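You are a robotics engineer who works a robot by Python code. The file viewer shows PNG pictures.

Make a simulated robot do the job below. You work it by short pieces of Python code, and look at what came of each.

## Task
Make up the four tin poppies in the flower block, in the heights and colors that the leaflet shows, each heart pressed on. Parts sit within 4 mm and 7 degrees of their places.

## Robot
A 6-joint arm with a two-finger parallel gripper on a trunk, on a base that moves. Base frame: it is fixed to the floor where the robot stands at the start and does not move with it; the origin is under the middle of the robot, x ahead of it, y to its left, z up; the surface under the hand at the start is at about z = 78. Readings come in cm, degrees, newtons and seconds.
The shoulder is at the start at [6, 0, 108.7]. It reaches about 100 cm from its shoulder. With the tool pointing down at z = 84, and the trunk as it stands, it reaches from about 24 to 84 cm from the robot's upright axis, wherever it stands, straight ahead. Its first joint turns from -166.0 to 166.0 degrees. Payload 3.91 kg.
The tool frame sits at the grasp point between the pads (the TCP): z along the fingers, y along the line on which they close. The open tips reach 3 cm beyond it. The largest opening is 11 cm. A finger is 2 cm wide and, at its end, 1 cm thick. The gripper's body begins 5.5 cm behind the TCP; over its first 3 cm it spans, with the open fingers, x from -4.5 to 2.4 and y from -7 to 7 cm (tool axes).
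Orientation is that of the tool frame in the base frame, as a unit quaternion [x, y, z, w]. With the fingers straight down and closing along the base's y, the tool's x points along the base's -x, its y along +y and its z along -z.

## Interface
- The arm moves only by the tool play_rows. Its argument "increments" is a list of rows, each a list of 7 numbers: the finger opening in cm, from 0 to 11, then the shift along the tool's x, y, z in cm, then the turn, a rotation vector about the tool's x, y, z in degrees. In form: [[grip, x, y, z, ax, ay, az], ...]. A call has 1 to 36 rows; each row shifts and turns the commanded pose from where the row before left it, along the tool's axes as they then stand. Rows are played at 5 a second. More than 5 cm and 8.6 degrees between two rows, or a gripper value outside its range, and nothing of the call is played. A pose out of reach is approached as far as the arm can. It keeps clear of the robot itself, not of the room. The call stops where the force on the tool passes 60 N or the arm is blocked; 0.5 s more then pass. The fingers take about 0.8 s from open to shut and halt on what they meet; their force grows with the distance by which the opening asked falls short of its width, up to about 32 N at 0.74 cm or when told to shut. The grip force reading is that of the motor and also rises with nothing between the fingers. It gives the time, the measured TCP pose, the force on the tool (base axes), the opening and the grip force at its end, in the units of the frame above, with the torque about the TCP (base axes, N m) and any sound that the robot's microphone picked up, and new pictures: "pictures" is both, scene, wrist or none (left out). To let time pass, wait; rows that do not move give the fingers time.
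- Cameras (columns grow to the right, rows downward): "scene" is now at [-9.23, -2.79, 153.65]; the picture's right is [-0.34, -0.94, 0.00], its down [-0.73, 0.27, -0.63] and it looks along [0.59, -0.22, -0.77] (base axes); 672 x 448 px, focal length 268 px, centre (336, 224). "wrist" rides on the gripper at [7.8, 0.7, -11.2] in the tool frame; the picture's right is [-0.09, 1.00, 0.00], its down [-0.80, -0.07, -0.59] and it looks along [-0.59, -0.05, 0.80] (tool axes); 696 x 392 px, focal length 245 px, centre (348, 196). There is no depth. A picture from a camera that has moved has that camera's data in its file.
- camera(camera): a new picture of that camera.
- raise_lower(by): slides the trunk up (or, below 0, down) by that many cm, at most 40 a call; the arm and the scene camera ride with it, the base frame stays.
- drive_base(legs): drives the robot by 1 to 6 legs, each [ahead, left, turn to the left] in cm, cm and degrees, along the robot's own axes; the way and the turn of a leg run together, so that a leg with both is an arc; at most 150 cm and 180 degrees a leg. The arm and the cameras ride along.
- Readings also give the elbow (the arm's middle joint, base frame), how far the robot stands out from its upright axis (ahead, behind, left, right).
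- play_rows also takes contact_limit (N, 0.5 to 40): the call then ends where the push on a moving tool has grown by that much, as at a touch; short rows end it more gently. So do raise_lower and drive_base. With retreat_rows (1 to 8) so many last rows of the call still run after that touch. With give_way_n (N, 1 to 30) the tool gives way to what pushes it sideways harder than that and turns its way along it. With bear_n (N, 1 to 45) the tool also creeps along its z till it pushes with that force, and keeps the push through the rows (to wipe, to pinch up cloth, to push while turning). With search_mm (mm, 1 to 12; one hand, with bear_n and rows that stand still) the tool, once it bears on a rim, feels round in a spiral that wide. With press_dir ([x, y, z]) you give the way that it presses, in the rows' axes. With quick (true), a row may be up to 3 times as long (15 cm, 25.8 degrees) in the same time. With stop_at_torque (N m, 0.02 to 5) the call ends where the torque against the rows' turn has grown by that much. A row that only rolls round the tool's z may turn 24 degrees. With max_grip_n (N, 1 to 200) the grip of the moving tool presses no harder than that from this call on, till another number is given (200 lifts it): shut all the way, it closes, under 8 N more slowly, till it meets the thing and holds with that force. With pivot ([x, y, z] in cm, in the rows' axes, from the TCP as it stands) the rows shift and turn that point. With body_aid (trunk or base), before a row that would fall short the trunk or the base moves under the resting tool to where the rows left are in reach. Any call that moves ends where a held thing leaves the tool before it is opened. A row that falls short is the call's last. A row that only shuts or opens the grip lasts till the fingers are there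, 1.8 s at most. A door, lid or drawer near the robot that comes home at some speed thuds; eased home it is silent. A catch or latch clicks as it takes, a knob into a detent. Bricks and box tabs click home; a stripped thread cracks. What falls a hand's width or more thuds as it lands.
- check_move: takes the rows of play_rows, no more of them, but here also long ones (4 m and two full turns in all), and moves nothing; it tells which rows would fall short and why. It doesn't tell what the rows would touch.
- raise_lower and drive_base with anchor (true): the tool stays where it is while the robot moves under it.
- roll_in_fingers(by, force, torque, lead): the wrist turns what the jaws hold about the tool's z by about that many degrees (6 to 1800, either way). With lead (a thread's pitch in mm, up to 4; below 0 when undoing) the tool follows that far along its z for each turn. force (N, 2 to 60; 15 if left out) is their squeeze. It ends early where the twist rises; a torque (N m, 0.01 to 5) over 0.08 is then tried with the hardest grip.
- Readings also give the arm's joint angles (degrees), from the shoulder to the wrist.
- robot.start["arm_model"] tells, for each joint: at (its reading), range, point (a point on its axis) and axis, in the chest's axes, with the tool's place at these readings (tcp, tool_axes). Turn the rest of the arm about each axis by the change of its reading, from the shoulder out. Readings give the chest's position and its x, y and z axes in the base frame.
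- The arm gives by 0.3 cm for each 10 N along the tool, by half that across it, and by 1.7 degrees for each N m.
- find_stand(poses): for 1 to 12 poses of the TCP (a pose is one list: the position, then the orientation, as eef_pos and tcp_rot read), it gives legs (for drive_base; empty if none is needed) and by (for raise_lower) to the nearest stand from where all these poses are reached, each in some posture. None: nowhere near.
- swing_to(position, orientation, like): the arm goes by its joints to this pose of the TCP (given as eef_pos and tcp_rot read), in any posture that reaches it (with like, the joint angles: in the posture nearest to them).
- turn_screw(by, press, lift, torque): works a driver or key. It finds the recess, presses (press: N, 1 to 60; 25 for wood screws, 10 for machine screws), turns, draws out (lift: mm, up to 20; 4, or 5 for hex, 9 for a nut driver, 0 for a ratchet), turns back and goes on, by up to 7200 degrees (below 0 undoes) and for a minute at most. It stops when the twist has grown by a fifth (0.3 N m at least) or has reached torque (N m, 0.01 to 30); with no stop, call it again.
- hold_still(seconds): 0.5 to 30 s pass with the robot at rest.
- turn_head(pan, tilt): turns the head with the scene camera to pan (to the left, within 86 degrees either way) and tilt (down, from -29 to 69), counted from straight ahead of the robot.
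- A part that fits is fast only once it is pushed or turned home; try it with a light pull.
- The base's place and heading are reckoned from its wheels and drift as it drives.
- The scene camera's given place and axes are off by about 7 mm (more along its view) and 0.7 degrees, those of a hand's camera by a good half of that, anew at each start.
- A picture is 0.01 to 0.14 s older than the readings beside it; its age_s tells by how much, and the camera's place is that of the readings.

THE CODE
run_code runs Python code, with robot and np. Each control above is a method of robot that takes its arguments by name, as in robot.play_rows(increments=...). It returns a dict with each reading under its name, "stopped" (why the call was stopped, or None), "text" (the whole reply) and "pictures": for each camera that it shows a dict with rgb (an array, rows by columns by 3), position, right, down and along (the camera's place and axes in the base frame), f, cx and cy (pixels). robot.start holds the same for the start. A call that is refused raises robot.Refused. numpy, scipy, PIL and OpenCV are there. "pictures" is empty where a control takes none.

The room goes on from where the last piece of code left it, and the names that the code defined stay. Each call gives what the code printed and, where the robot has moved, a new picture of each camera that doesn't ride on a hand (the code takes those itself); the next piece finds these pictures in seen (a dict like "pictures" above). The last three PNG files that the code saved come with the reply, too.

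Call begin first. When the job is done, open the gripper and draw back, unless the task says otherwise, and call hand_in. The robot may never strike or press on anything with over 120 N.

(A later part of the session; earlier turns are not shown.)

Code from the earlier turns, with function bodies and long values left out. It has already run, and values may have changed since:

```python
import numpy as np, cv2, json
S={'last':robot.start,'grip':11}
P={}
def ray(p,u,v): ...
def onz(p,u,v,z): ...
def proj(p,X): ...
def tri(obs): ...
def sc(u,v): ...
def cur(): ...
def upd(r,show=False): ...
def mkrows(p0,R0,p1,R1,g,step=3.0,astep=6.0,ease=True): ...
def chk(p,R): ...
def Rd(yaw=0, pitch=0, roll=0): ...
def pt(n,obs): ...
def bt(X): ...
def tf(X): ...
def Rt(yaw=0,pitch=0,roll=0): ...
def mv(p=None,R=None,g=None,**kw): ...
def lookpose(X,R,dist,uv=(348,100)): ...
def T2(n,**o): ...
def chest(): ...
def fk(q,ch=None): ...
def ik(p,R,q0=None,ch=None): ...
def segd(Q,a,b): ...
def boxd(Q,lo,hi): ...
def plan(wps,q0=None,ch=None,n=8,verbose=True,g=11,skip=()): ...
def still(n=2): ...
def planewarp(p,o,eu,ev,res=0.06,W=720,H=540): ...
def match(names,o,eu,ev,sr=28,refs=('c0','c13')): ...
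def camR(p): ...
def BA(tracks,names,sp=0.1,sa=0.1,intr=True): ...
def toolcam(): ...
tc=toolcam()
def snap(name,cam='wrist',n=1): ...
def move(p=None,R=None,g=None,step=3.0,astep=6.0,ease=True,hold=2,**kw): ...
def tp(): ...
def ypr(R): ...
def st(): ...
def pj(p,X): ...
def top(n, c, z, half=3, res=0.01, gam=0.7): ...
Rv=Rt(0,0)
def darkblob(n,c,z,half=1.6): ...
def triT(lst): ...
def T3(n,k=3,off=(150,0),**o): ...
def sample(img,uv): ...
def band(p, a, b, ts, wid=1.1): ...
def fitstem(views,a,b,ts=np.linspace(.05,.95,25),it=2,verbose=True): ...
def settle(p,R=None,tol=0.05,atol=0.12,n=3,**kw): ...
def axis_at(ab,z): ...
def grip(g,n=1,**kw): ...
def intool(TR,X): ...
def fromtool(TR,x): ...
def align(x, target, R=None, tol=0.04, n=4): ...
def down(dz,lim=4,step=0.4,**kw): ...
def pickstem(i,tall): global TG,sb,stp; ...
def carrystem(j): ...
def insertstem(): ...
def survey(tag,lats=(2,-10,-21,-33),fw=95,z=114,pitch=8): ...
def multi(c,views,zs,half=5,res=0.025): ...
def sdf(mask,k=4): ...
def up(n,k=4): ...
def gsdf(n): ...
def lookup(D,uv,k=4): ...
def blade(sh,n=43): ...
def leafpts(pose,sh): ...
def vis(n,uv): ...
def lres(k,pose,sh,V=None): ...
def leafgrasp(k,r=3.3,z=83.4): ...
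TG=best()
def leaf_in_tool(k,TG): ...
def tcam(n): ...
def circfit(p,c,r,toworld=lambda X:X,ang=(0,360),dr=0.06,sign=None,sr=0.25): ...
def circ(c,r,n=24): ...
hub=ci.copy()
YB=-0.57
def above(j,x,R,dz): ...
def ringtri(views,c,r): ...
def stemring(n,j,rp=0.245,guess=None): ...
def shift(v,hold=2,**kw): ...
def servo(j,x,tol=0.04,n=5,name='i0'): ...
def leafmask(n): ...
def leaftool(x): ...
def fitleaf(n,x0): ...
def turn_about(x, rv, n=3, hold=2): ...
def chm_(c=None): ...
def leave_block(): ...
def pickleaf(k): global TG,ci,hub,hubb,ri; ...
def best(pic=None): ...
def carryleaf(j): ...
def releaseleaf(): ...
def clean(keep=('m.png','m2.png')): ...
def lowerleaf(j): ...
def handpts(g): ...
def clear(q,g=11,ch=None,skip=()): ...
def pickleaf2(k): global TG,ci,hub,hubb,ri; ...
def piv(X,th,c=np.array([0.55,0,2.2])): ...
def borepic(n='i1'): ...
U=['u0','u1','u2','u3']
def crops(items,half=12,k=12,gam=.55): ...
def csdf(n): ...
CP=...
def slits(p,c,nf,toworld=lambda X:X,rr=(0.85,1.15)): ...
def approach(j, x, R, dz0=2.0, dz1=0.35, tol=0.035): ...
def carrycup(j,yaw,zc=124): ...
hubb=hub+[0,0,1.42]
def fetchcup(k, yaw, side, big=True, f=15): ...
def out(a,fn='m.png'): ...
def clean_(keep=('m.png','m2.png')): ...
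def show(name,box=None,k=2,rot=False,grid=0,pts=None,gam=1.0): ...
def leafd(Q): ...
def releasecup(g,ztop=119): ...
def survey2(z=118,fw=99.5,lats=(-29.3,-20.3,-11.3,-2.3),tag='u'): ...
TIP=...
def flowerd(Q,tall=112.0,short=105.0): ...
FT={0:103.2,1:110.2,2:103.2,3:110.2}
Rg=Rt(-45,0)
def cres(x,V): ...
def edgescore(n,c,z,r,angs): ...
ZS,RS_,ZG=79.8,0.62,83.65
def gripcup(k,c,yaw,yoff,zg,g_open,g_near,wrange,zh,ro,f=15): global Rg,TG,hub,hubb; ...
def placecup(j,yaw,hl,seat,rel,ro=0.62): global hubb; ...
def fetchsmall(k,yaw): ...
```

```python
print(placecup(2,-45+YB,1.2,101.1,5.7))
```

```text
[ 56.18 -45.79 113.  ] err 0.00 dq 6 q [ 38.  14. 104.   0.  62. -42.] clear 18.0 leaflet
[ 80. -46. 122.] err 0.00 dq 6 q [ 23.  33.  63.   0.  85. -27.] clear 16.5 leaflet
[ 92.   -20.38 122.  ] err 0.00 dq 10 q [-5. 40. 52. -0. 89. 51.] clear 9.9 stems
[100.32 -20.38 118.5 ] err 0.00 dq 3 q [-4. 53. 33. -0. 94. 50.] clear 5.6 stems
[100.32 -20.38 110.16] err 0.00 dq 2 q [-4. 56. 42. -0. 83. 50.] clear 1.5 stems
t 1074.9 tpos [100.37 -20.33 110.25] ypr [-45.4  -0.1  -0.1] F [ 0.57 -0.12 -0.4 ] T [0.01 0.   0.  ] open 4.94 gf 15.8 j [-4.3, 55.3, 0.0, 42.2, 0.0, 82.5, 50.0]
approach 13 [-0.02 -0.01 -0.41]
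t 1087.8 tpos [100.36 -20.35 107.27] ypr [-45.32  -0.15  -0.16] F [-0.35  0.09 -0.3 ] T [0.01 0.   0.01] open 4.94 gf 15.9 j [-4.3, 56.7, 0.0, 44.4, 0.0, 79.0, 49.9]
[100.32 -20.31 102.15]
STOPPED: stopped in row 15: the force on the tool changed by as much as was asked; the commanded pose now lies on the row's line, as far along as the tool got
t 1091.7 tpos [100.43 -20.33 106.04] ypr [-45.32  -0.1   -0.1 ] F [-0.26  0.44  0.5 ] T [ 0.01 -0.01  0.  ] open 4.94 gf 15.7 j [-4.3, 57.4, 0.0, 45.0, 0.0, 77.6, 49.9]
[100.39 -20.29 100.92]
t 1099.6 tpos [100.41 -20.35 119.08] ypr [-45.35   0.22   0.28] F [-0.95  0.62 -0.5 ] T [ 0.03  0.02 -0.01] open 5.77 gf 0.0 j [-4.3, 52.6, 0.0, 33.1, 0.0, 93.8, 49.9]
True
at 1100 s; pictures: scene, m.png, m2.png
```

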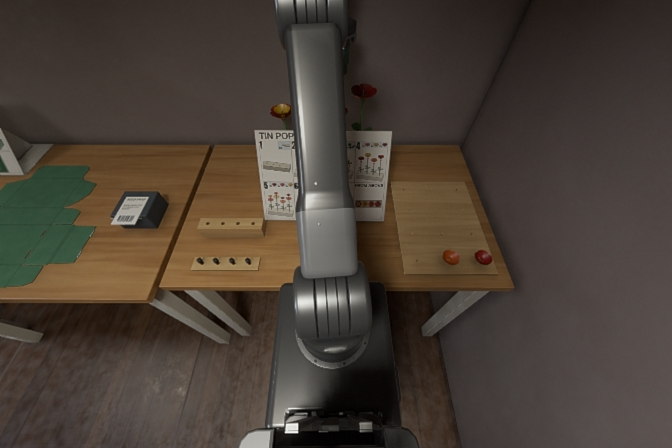

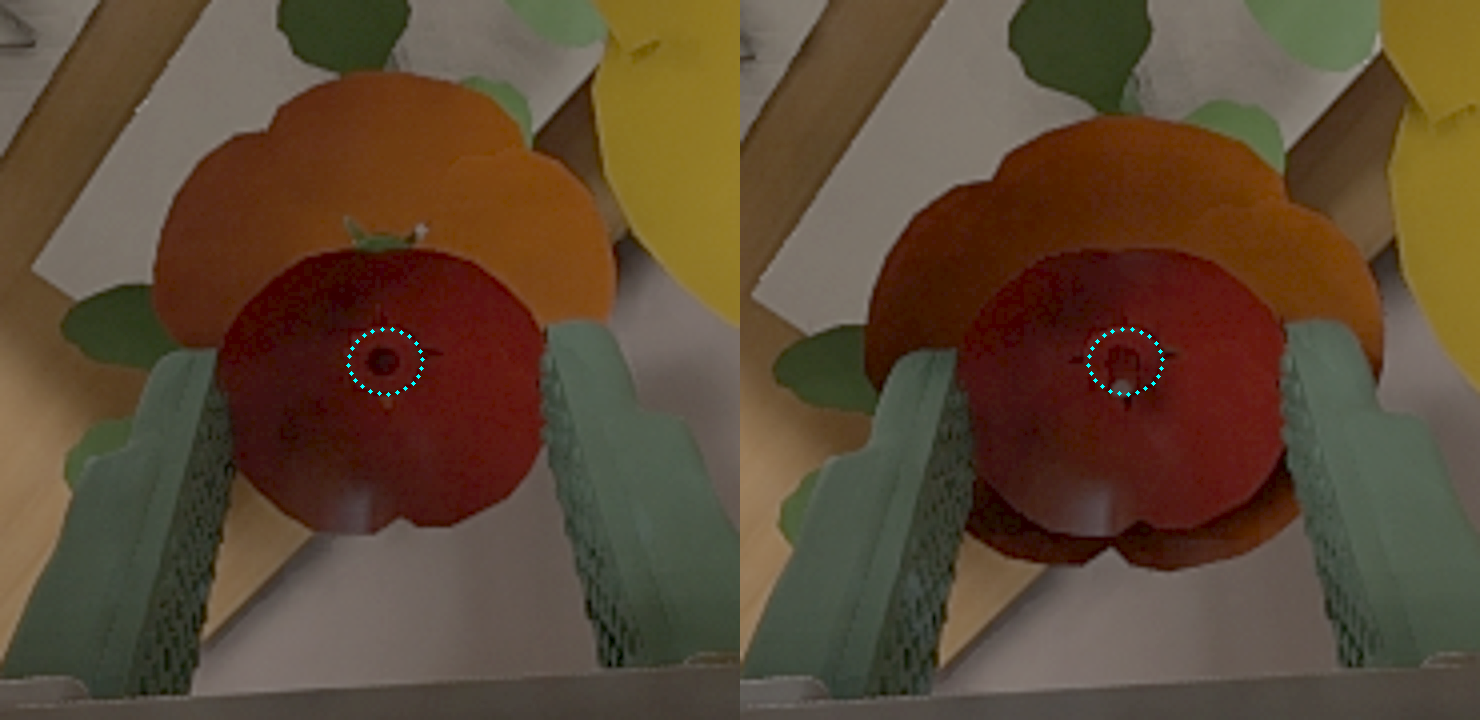

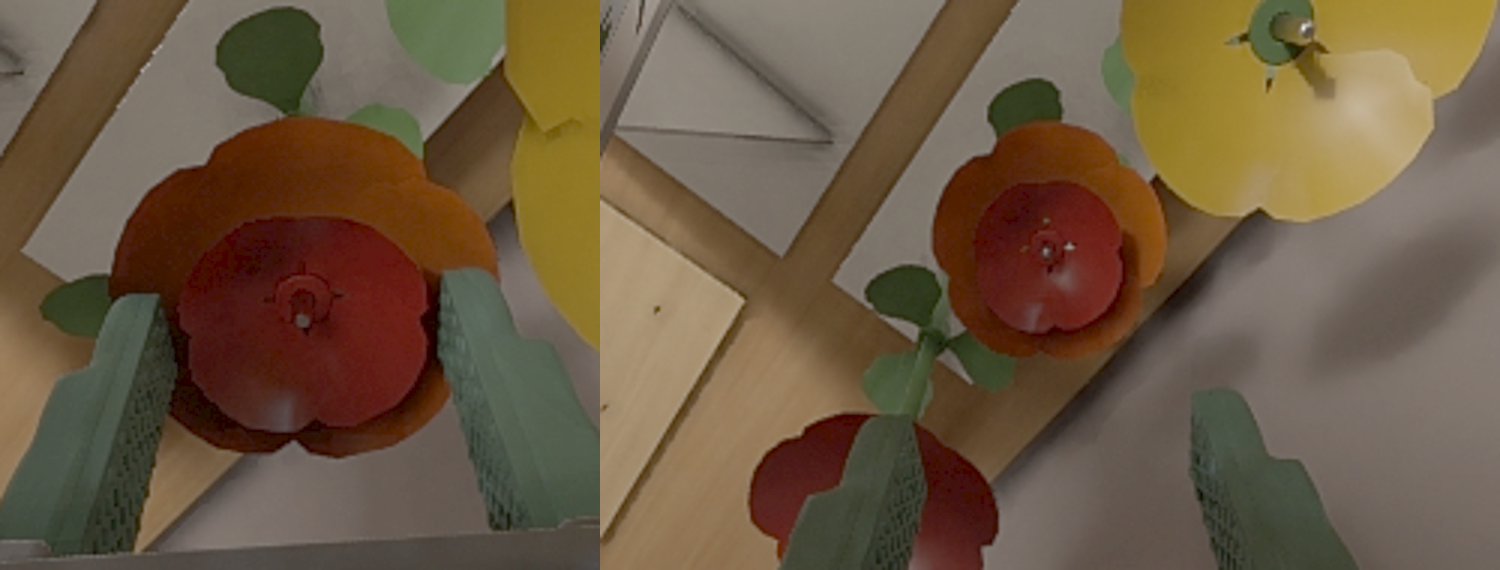

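```python
clean_(());FT[2]=104;leave_block();CP['SO']=[55.88,-55.75];print(fetchsmall('SO',-20))
```

```text
[ 75. -48. 119.] err 0.00 dq 8 q [27. 29. 72.  0. 78. -7.] clear 7.5 stems
[ 55.88 -55.75 108.  ] err 0.00 dq 4 q [ 49.  28.  95.   0.  57. -29.] clear 13.3 rwall
[ 55.88 -55.75  89.  ] err 0.00 dq 4 q [ 49.  50. 101.   0.  29. -29.] clear 13.3 rwall
[ 55.88 -55.75  83.6 ] err 0.00 dq 1 q [ 49.  57. 100.   0.  23. -29.] clear 13.3 rwall
centre [ 55.89 -55.8   79.8 ] 0.6523915192738816 [ 55.86 -55.78  79.8 ] 0.29388551602782986 slits -20.907660483088648 yaw -20.907660483088648
t 1121.6 tpos [ 55.93 -55.83  83.67] ypr [-20.5   -0.14  -0.24] F [-0.2   0.57  0.8 ] T [ 0.01  0.   -0.01] open 4.93 gf 15.5 j [48.6, 57.3, 0.0, 100.0, -0.8, 22.6, -27.1]
t 1125.4 tpos [ 55.94 -55.78  87.62] ypr [-20.5   -0.12  -0.22] F [-0.77  1.    0.7 ] T [-0.06 -0.02  0.01] open 4.93 gf 15.9 j [48.6, 51.8, 0.0, 100.9, -0.6, 27.2, -27.3]
[0.05 0.03 3.87] [ 0.02 -0.01  3.87] 0.6021164727029202 [-0.03 -0.    3.87] 0.28409103864517804
True
at 1125 s; pictures: scene, m.png
```

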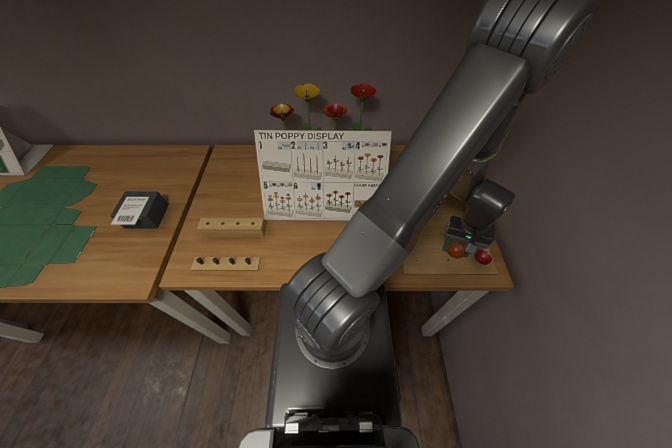

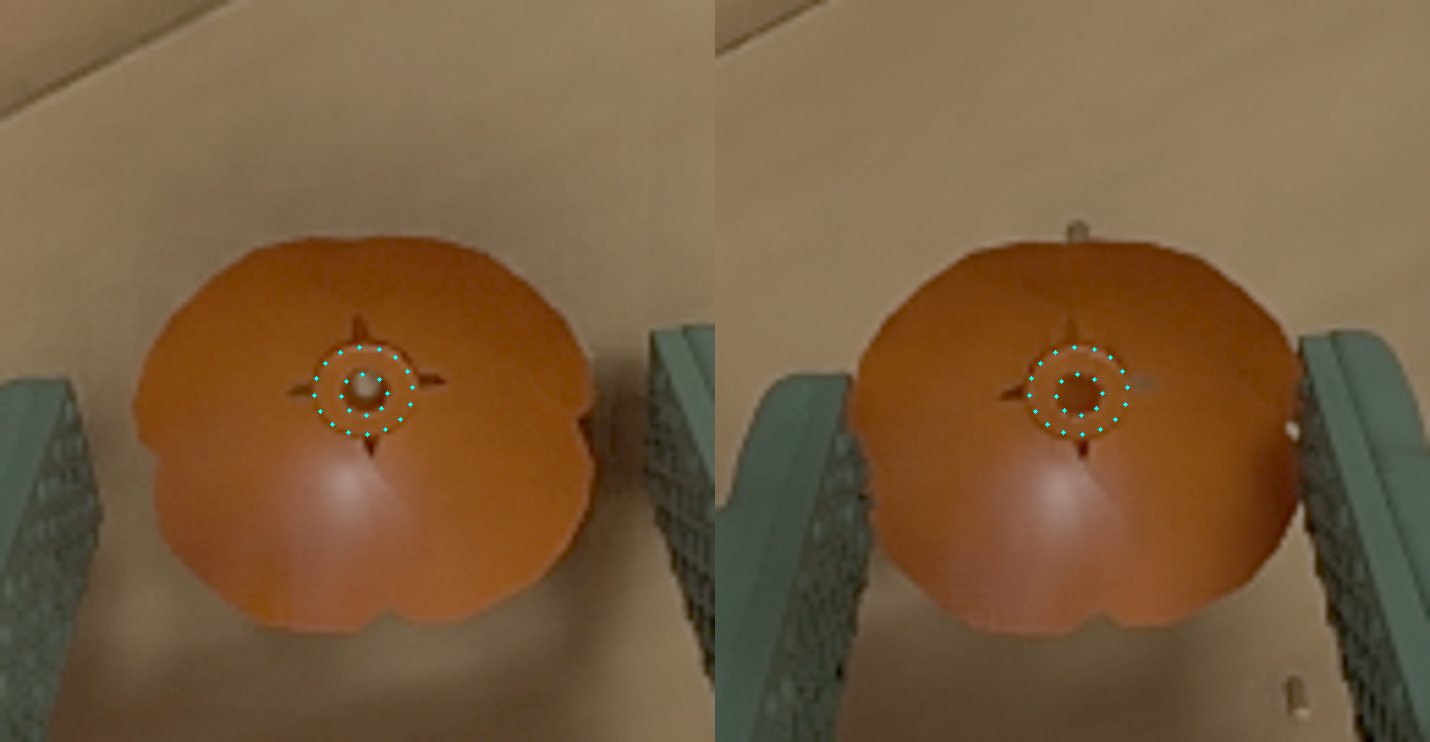

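```python
print(placecup(1,-45+YB,1.2,108.0,5.7))
```

```text
[ 55.94 -55.78 113.  ] err 0.00 dq 5 q [ 48.  24.  92.  -0.  65. -28.] clear 13.3 rwall
[ 80. -46. 122.] err 0.00 dq 5 q [22. 33. 63. -0. 85. -2.] clear 14.5 rwall
[ 92.   -11.33 122.  ] err 0.00 dq 8 q [-14.  40.  51.  -0.  89.  59.] clear 8.9 stems
[100.3  -11.33 118.5 ] err 0.00 dq 3 q [-12.  54.  31.  -0.  94.  58.] clear 5.3 stems
[100.3  -11.33 117.12] err 0.00 dq 0 q [-12.  54.  33.  -0.  92.  58.] clear 3.9 stems
t 1139.9 tpos [100.39 -11.38 117.11] ypr [-45.22  -0.11  -0.16] F [ 0.41 -0.28 -0.2 ] T [-0.02 -0.01  0.01] open 4.93 gf 15.1 j [-11.8, 54.0, 0.0, 33.6, 0.0, 92.5, 57.3]
approach 8 [-0.01  0.02 -0.31]
t 1149.5 tpos [100.3  -11.36 114.27] ypr [-45.3   -0.07  -0.1 ] F [-0.2   0.88  0.7 ] T [ 0.   -0.01  0.  ] open 4.93 gf 15.7 j [-11.8, 54.5, 0.0, 37.2, 0.0, 88.3, 57.4]
[100.29 -11.36 109.2 ]
STOPPED: stopped in row 17: the force on the tool changed by as much as was asked; the commanded pose now lies on the row's line, as far along as the tool got
t 1153.9 tpos [100.33 -11.35 112.96] ypr [-45.3   -0.07  -0.1 ] F [ 0.22 -0.03  0.5 ] T [-0.03 -0.01  0.02] open 4.93 gf 16.1 j [-11.8, 54.9, 0.0, 38.5, 0.0, 86.6, 57.4]
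[100.31 -11.36 107.89]
t 1159.1 tpos [100.2  -11.33 119.01] ypr [-45.31   0.3    0.1 ] F [-0.82 -0.39 -0.5 ] T [ 0.02 -0.02 -0.03] open 5.7 gf 0.1 j [-11.9, 53.1, 0.0, 32.3, -0.2, 94.2, 57.5]
True
at 1159 s; pictures: scene, m.png, m2.png
```

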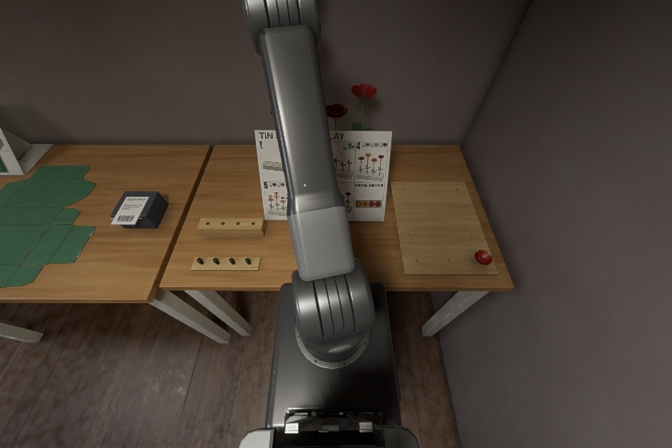

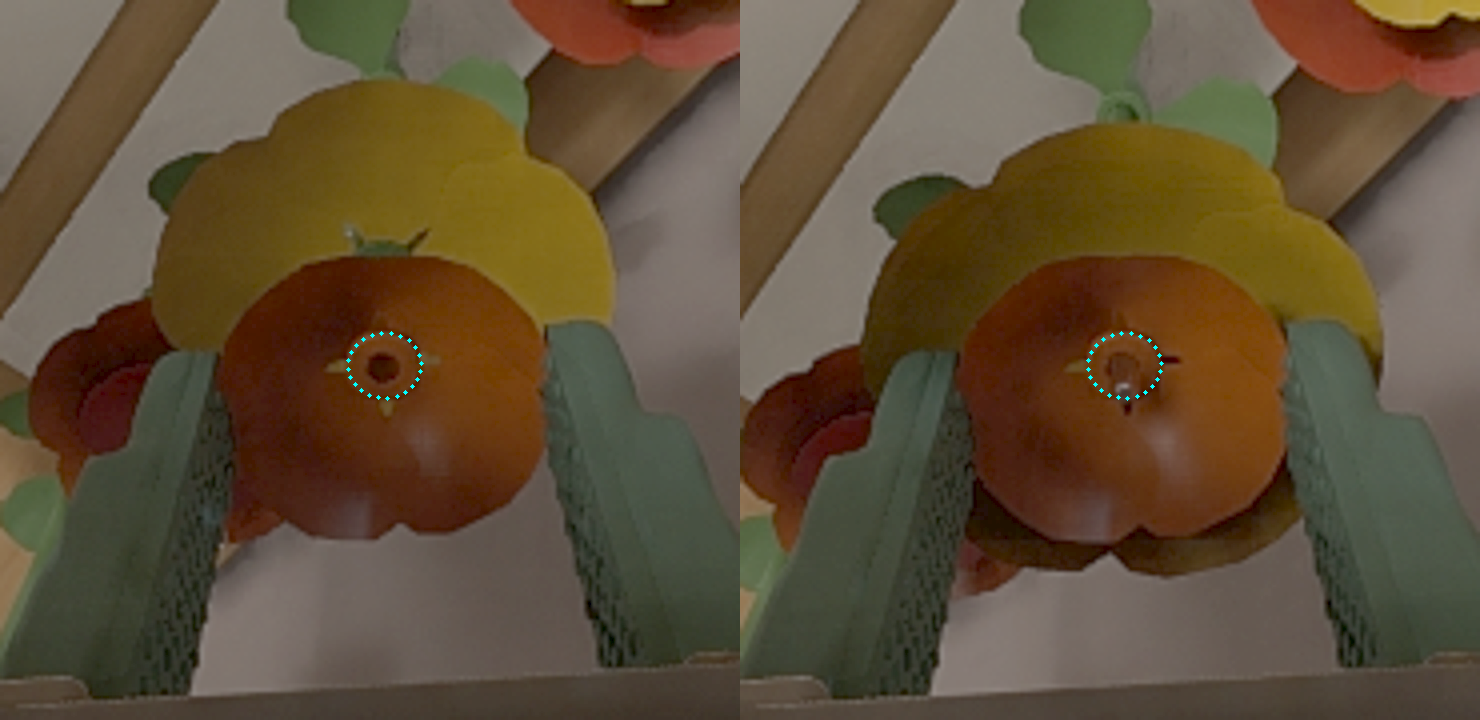

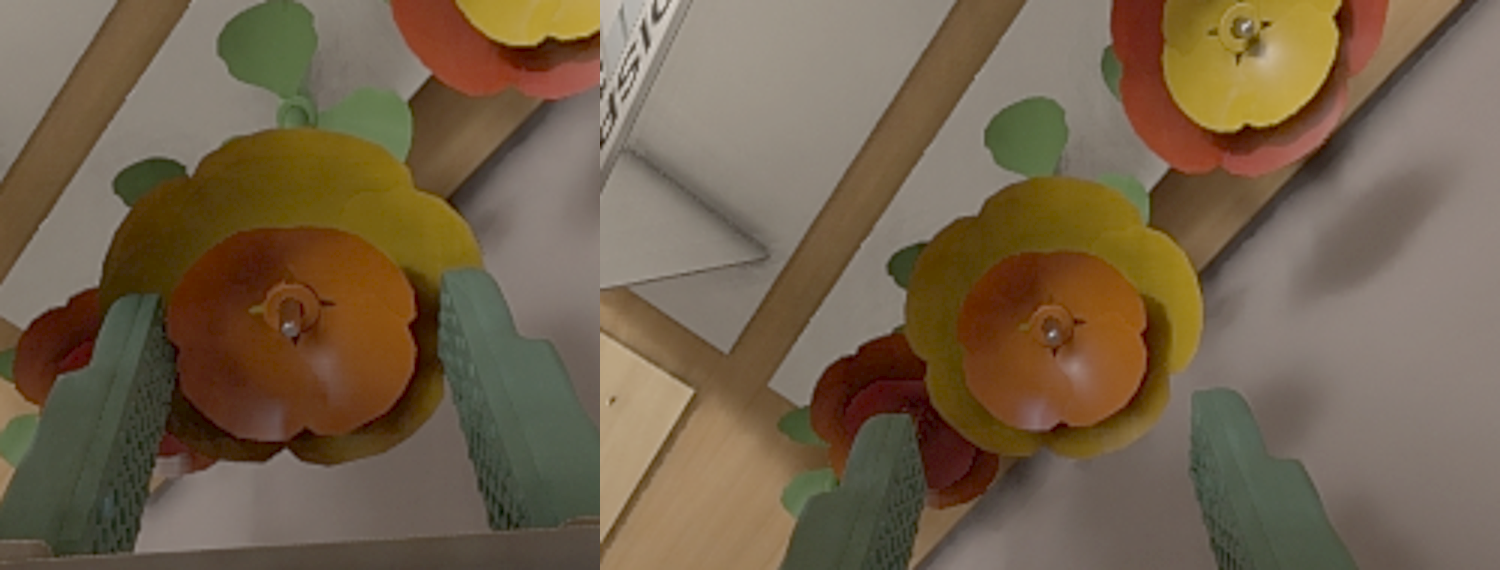

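```python
clean_(());FT[1]=111;leave_block();CP['SR2']=[55.78,-65.78];print(fetchsmall('SR2',-56))
```

```text
[ 75. -48. 119.] err 0.00 dq 7 q [27. 30. 72.  0. 78. 29.] clear 5.3 stems
[ 55.78 -65.78 108.  ] err 0.00 dq 4 q [56. 37. 80.  0. 63. -0.] clear 3.8 rwall
[ 55.78 -65.78  89.  ] err 0.00 dq 3 q [56. 56. 85.  0. 40. -0.] clear 3.8 rwall
[ 55.78 -65.78  83.6 ] err 0.00 dq 1 q [56. 62. 84.  0. 34. -0.] clear 3.8 rwall
centre [ 55.73 -65.77  79.8 ] 0.6553835236120099 [ 55.8  -65.75  79.8 ] 0.2245975227040523 slits 29.397628171698084 yaw -60.60237182830191
t 1181.6 tpos [ 55.71 -65.73  83.63] ypr [-60.66   0.31   0.  ] F [-0.    0.32  0.7 ] T [-0.03 -0.   -0.02] open 4.95 gf 15.4 j [56.3, 61.4, 0.0, 84.7, -0.1, 33.5, 4.7]
t 1185.5 tpos [ 55.74 -65.77  87.6 ] ypr [-60.74   0.39  -0.02] F [-0.83  0.88 -0.8 ] T [-0.01 -0.    0.  ] open 4.95 gf 15.1 j [56.3, 56.7, 0.0, 85.5, -0.1, 37.3, 4.8]
[-0.03  0.03  3.83] [0.12 0.   3.83] 0.5934032613125726 [ 0.06 -0.01  3.83] 0.2739337603846063
True
at 1186 s; pictures: scene, m.png
```

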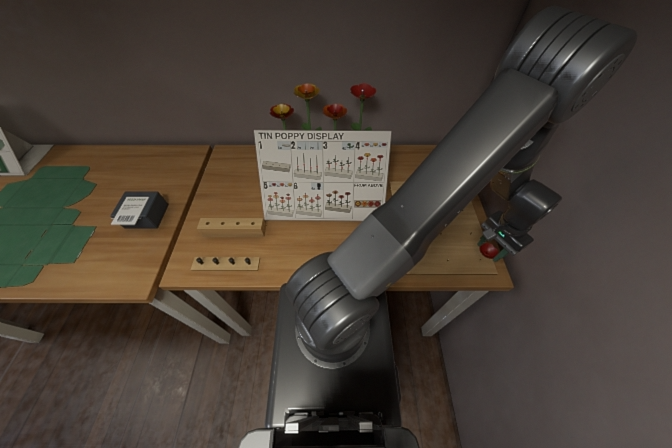

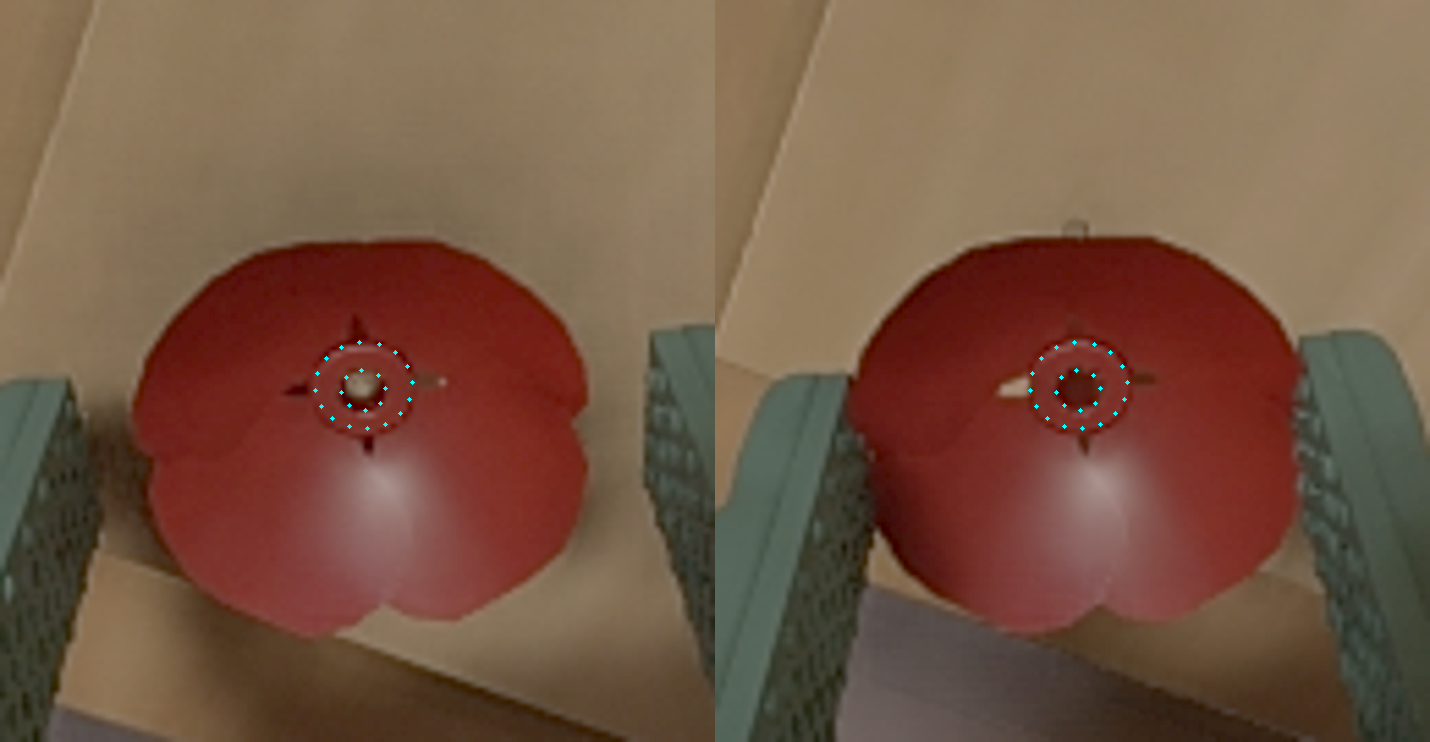

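```python
hub=np.array([0.06,-0.01,3.83]);print(placecup(3,-45+YB,1.2,107.95,5.7))
```

```text
[ 55.74 -65.77 113.  ] err 0.00 dq 4 q [56. 33. 77. -0. 69.  5.] clear 3.9 rwall
[ 80. -46. 122.] err 0.00 dq 4 q [22. 32. 64. -0. 84. 39.] clear 6.4 rwall
[ 92.   -29.37 122.  ] err 0.00 dq 3 q [ 4. 41. 50. -0. 89. 42.] clear 8.9 stems
[100.23 -29.37 118.5 ] err 0.00 dq 3 q [ 3. 54. 31. -0. 94. 43.] clear 5.3 stems
[100.23 -29.37 117.05] err 0.00 dq 0 q [ 3. 54. 33. -0. 92. 43.] clear 3.8 stems
t 1197.5 tpos [100.24 -29.38 117.06] ypr [-45.52   0.1   -0.01] F [-0.32 -0.   -0.2 ] T [0.   0.   0.01] open 4.95 gf 14.9 j [3.3, 54.1, 0.0, 33.5, -0.1, 92.2, 42.5]
approach 13 [ 0.   -0.05 -0.29]
t 1211.2 tpos [100.22 -29.41 114.16] ypr [-45.51   0.1   -0.02] F [-0.95  0.31 -0.4 ] T [-0.   -0.02 -0.01] open 4.95 gf 15.1 j [3.3, 54.7, 0.0, 37.0, -0.1, 88.1, 42.5]
[100.18 -29.38 109.13]
STOPPED: stopped in row 16: the force on the tool changed by as much as was asked; the commanded pose now lies on the row's line, as far along as the tool got
t 1215.3 tpos [100.27 -29.41 113.03] ypr [-45.51   0.16   0.04] F [-0.29  0.22  0.1 ] T [-0.01 -0.    0.02] open 4.95 gf 15.3 j [3.3, 55.1, 0.0, 38.0, -0.1, 86.6, 42.5]
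[100.23 -29.38 108.  ]
t 1220.4 tpos [100.23 -29.33 119.08] ypr [-45.44   0.1   -0.01] F [ 0.45 -0.69 -0.2 ] T [-0.01  0.01  0.02] open 5.75 gf 0.1 j [3.2, 53.8, 0.0, 30.9, -0.1, 95.1, 42.5]
True
at 1220 s; pictures: scene, m.png, m2.png
```

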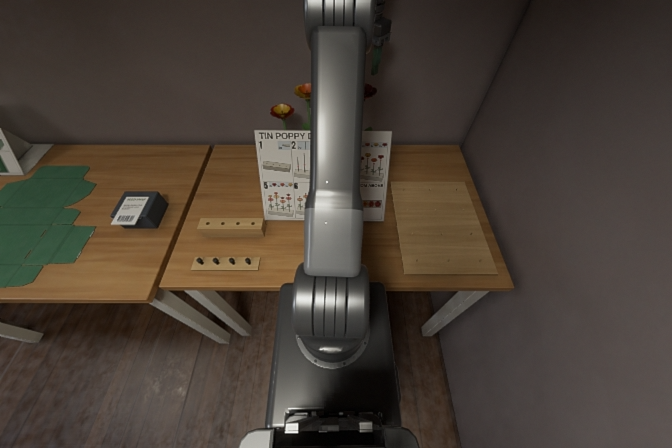

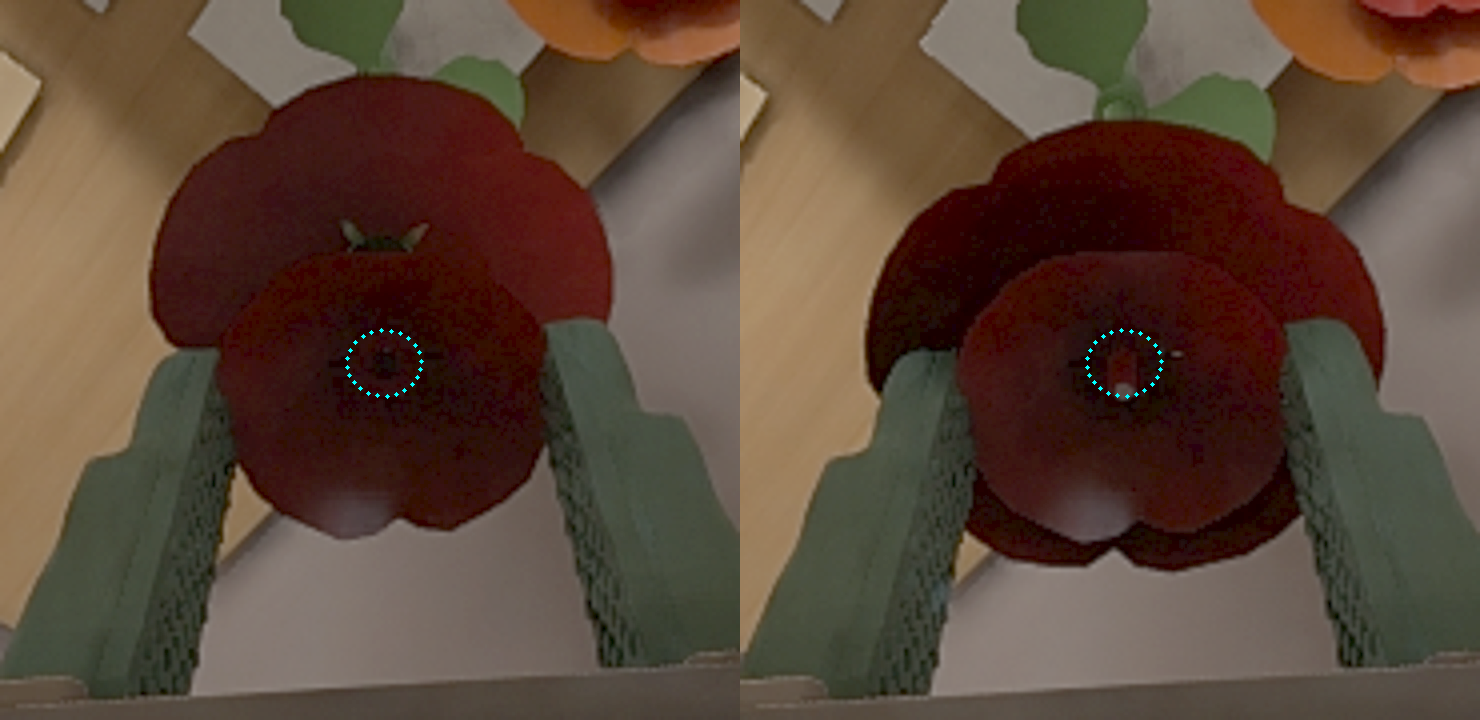

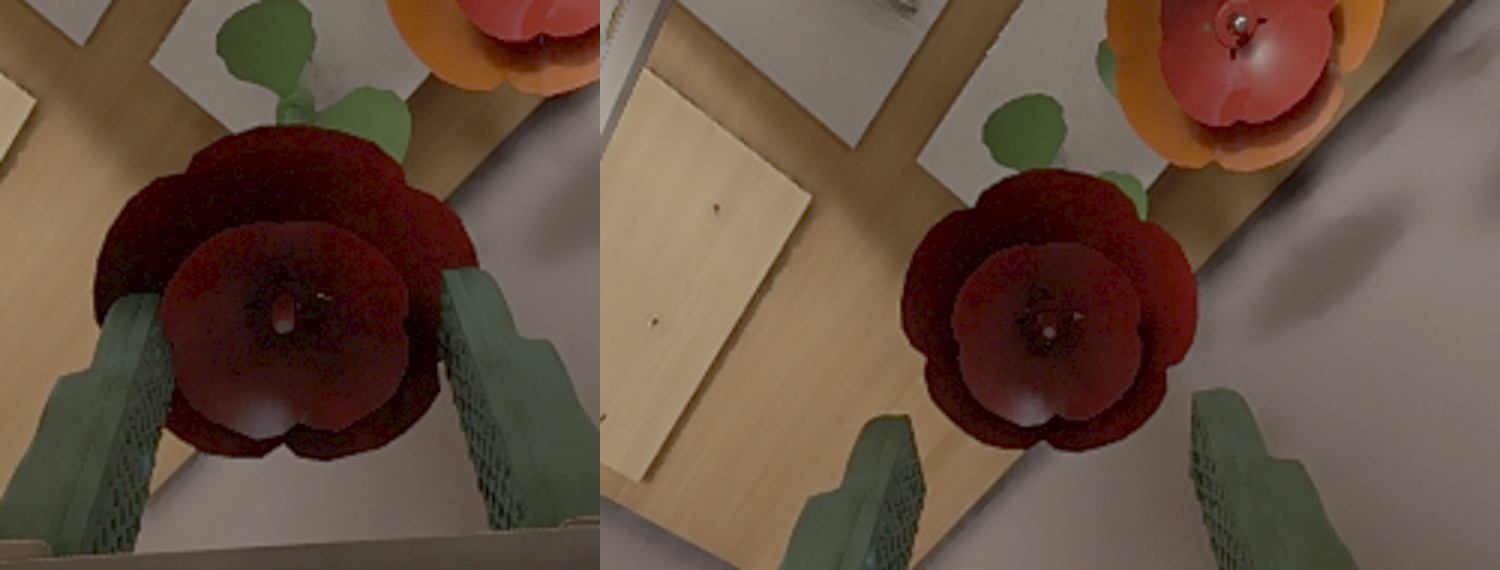

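```python
clean_(());FT[3]=111;survey2()
out(np.vstack([crops([(n,TIP[j]) for n in U],10,13,gam=0.45) for j in range(4)]))
wps=[([90,-2,120],Rv),([60,8,112],Rv),([58,9,93],Rv),([58,20,93],Rv),([55,15,93],Rt(0,30)),([57,15,87.5],Rt(0,50))]
plan(wps,g=11)
```

```text
[ 90.  -2. 120.] err 0.00 dq 4 q [-23.  40.  53.   0.  86.  23.] clear 4.3 stems
[ 60.   8. 112.] err 0.00 dq 8 q [-54.  19. 100.  -0.  61.  54.] clear 10.7 stems
[58.  9. 93.] err 0.00 dq 4 q [-57.  41. 110.  -0.  28.  58.] clear 9.2 rack
[58. 20. 93.] err 0.00 dq 2 q [-65.  47.  95.  -0.  38.  65.] clear 9.2 rack
[55. 15. 93.] err 0.00 dq 15 q [-70.  46. 122. -88.  28. 155.] clear 9.4 rack
[57.  15.  87.5] err 1.89 dq 6 q [ -73.   60.  118. -100.   48.  172.] clear 5.8 rack
at 1231 s; pictures: scene, m.png
```

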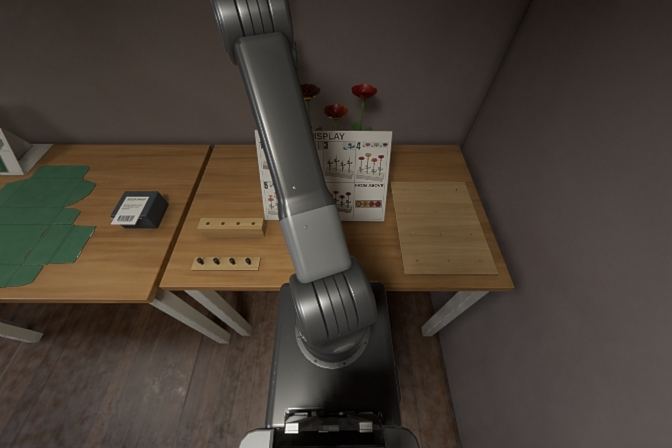

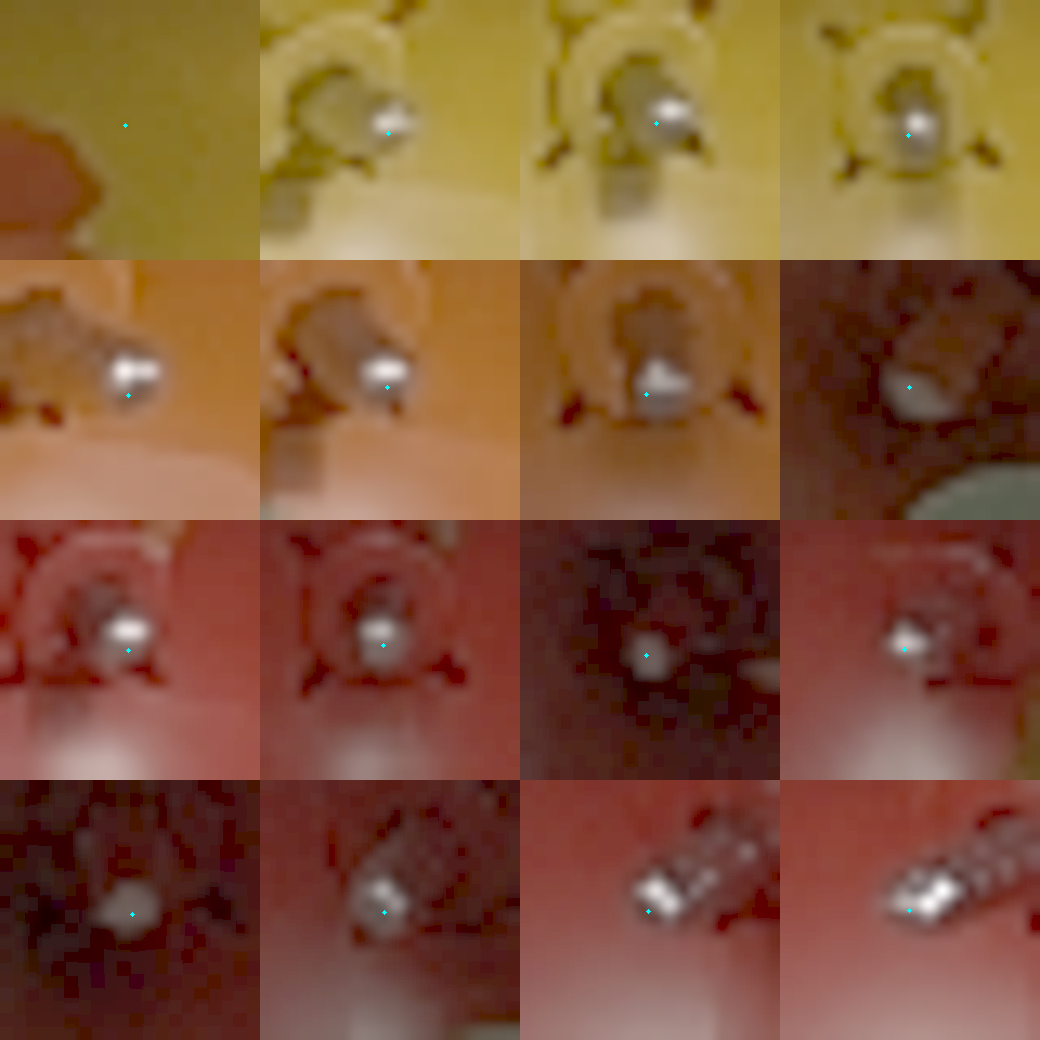

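```python
TIP[0][1]=-2.30;TIP[1][1]=-11.31;TIP[3][0]=100.16
wps=[([90,-2,120],Rv),([60,8,112],Rv),([58,9,91],Rv),([58,20,91],Rv),([57,16,93],Rt(25,25)),([57.5,16,87.5],Rt(25,45))]
ok,_,cm=plan(wps,g=11)
if ok and cm[0]>3:
    for i,w_ in enumerate(wps):
        mv(*w_)
        if i>=2:snap(f'h{i}',n=3)
    st()
    out(np.vstack([show('h2',box=(280,40,580,150),k=4.5,gam=.55,grid=20),show('h3',box=(140,40,440,150),k=4.5,gam=.55,grid=20)]));out(show('h5',box=(150,0,510,200),k=4,gam=.55,grid=20),'m2.png')
```

```text
[ 90.  -2. 120.] err 0.00 dq 4 q [-23.  40.  53.   0.  86.  23.] clear 4.3 stems
[ 60.   8. 112.] err 0.00 dq 8 q [-54.  19. 100.  -0.  61.  54.] clear 10.7 stems
[58.  9. 91.] err 0.00 dq 5 q [-57.  44. 110.  -0.  25.  58.] clear 7.8 rack
[58. 20. 91.] err 0.00 dq 2 q [-65.  49.  95.  -0.  35.  65.] clear 7.8 rack
[57. 16. 93.] err 0.00 dq 29 q [ -56.   44.  122. -121.   15.  151.] clear 7.6 rack
[57.5 16.  87.5] err 2.22 dq 9 q [ -60.   58.  122. -139.   43.  172.] clear 4.2 rack
at 1231 s; pictures: none, as the robot has not moved
```

```python
wps=[([90,-2,120],Rv),([60,8,112],Rv),([58,9,91],Rv),([58,20,91],Rv),([57,18,93],Rt(-50,20)),([57,16,88],Rt(-50,45))]
ok,_,cm=plan(wps,g=11)
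if ok and cm[0]>2.5:
    for i,w_ in enumerate(wps):
        mv(*w_)
        if i>=2:snap(f'h{i}',n=3)
    st()
    out(np.vstack([show('h2',box=(280,40,580,150),k=4.5,gam=.55,grid=20),show('h3',box=(140,40,440,150),k=4.5,gam=.55,grid=20)]));out(show('h5',box=(150,0,510,200),k=4,gam=.55,grid=20),'m2.png')
```

```text
[ 90.  -2. 120.] err 0.00 dq 4 q [-23.  40.  53.   0.  86.  23.] clear 4.3 stems
[ 60.   8. 112.] err 0.00 dq 8 q [-54.  19. 100.  -0.  61.  54.] clear 10.7 stems
[58.  9. 91.] err 0.00 dq 5 q [-57.  44. 110.  -0.  25.  58.] clear 7.8 rack
[58. 20. 91.] err 0.00 dq 2 q [-65.  49.  95.  -0.  35.  65.] clear 7.8 rack
[57. 18. 93.] err 0.00 dq 11 q [-72.  49.  98. -24.  46. 141.] clear 6.9 rack
[57. 16. 88.] err 0.00 dq 3 q [-77.  63.  96. -40.  60. 160.] clear 3.0 rack
t 1246.6 tpos [56.89 16.03 87.95] ypr [-49.8   44.8   -0.08] F [-0.89  0.12  0.5 ] T [0.   0.02 0.01] open 11.0 gf 0.0 j [-77.3, 62.3, 0.0, 95.9, -40.2, 59.9, 160.1]
at 1247 s; pictures: scene, m.png, m2.png
```

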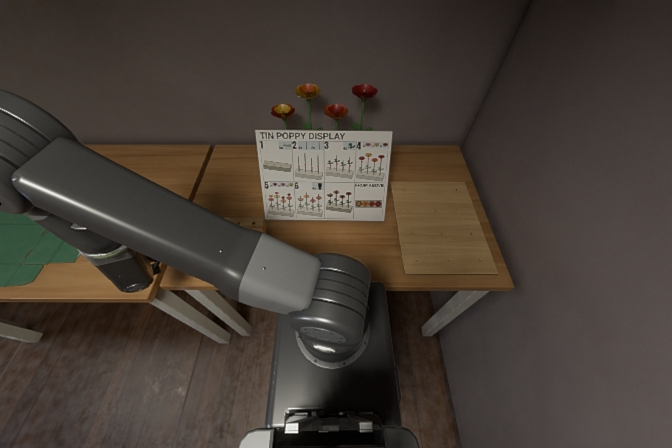

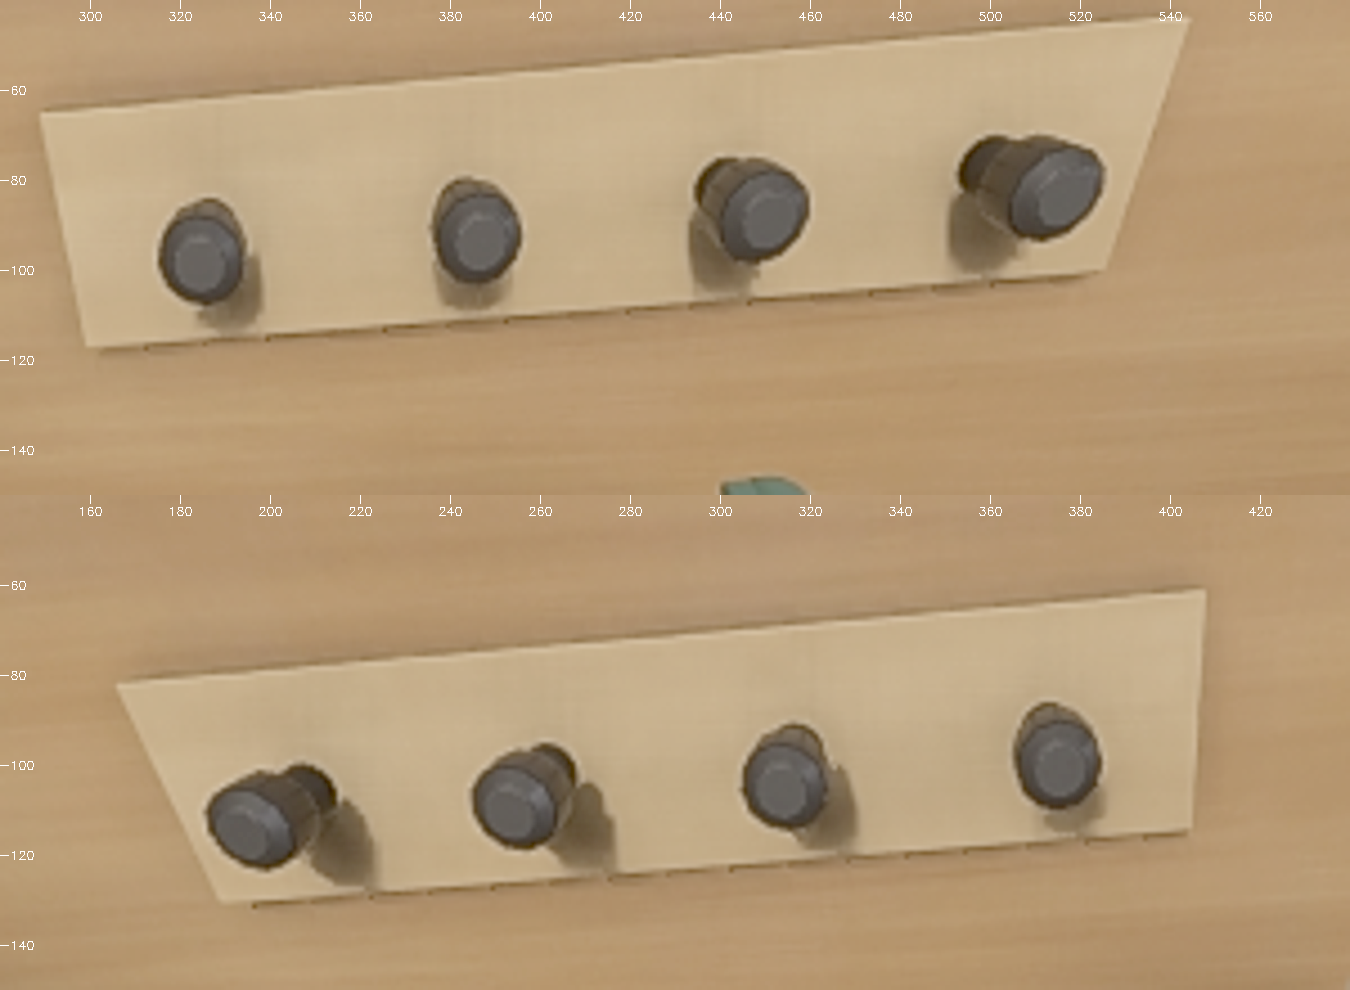

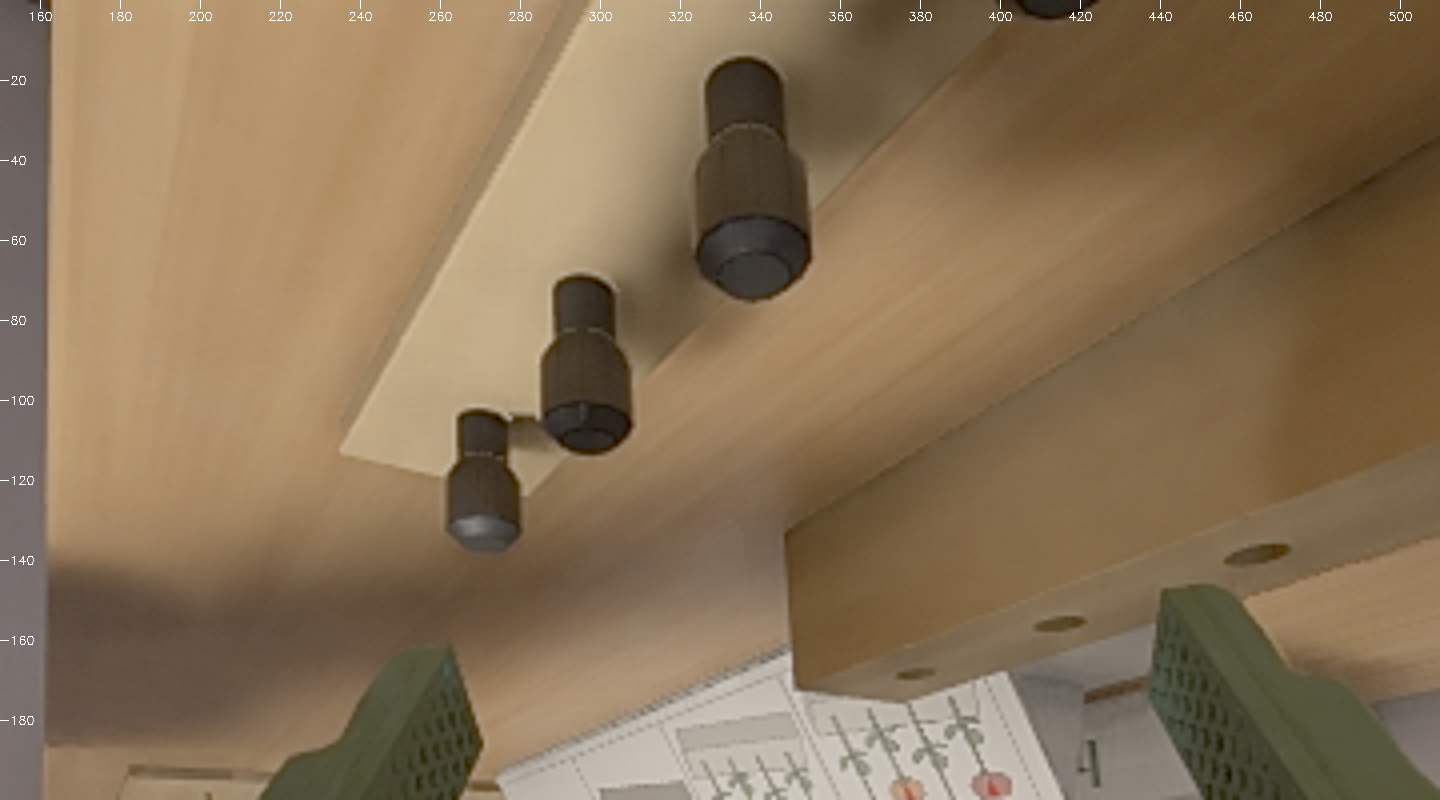

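```python
mv([57,18,94],Rt(-50,20));mv([57,14,96],Rv)
def HT(a,b,c=None):
    o=[(P['h2'],280+a[0]/4.5,40+a[1]/4.5),(P['h3'],140+b[0]/4.5,40+(b[1]-495)/4.5)]
    if c:o.append((P['h5'],150+c[0]/4,c[1]/4))
    X,e=tri(o);print(tf(X),np.array(e).ravel());return tf(X)
HP=[HT((200,258),(240,827),(485,537)),HT((478,238),(512,806),(588,436)),HT((762,216),(785,790),(753,273)),HT((1068,194),(1060,770))]
c=HP[2];zt=c[2]
prof=[(0,0.48),(0.3,0.8),(1.55,0.8),(1.85,0.56),(3.1,0.56)]
out(show('h5',box=(305,0,375,90),k=11,gam=.5,pts=pj(P['h5'],np.vstack([circ([c[0],c[1],zt-dz],r_,20) for dz,r_ in prof]))));clean_(('m.png',))
```

```text
[55.55  7.21 81.34] [ 0.   0.2  0.4  0.4 -0.6 -0.1]
[55.61 12.22 81.34] [ 0.7 -0.1 -0.9  0.6 -0.3 -0.8]
[55.7  17.19 81.34] [ 1.1  0.3 -1.5 -0.1  0.5 -1.2]
[55.76 22.27 81.42] [-0.   0.3 -0.  -0.2]
at 1252 s; pictures: scene, m.png
```

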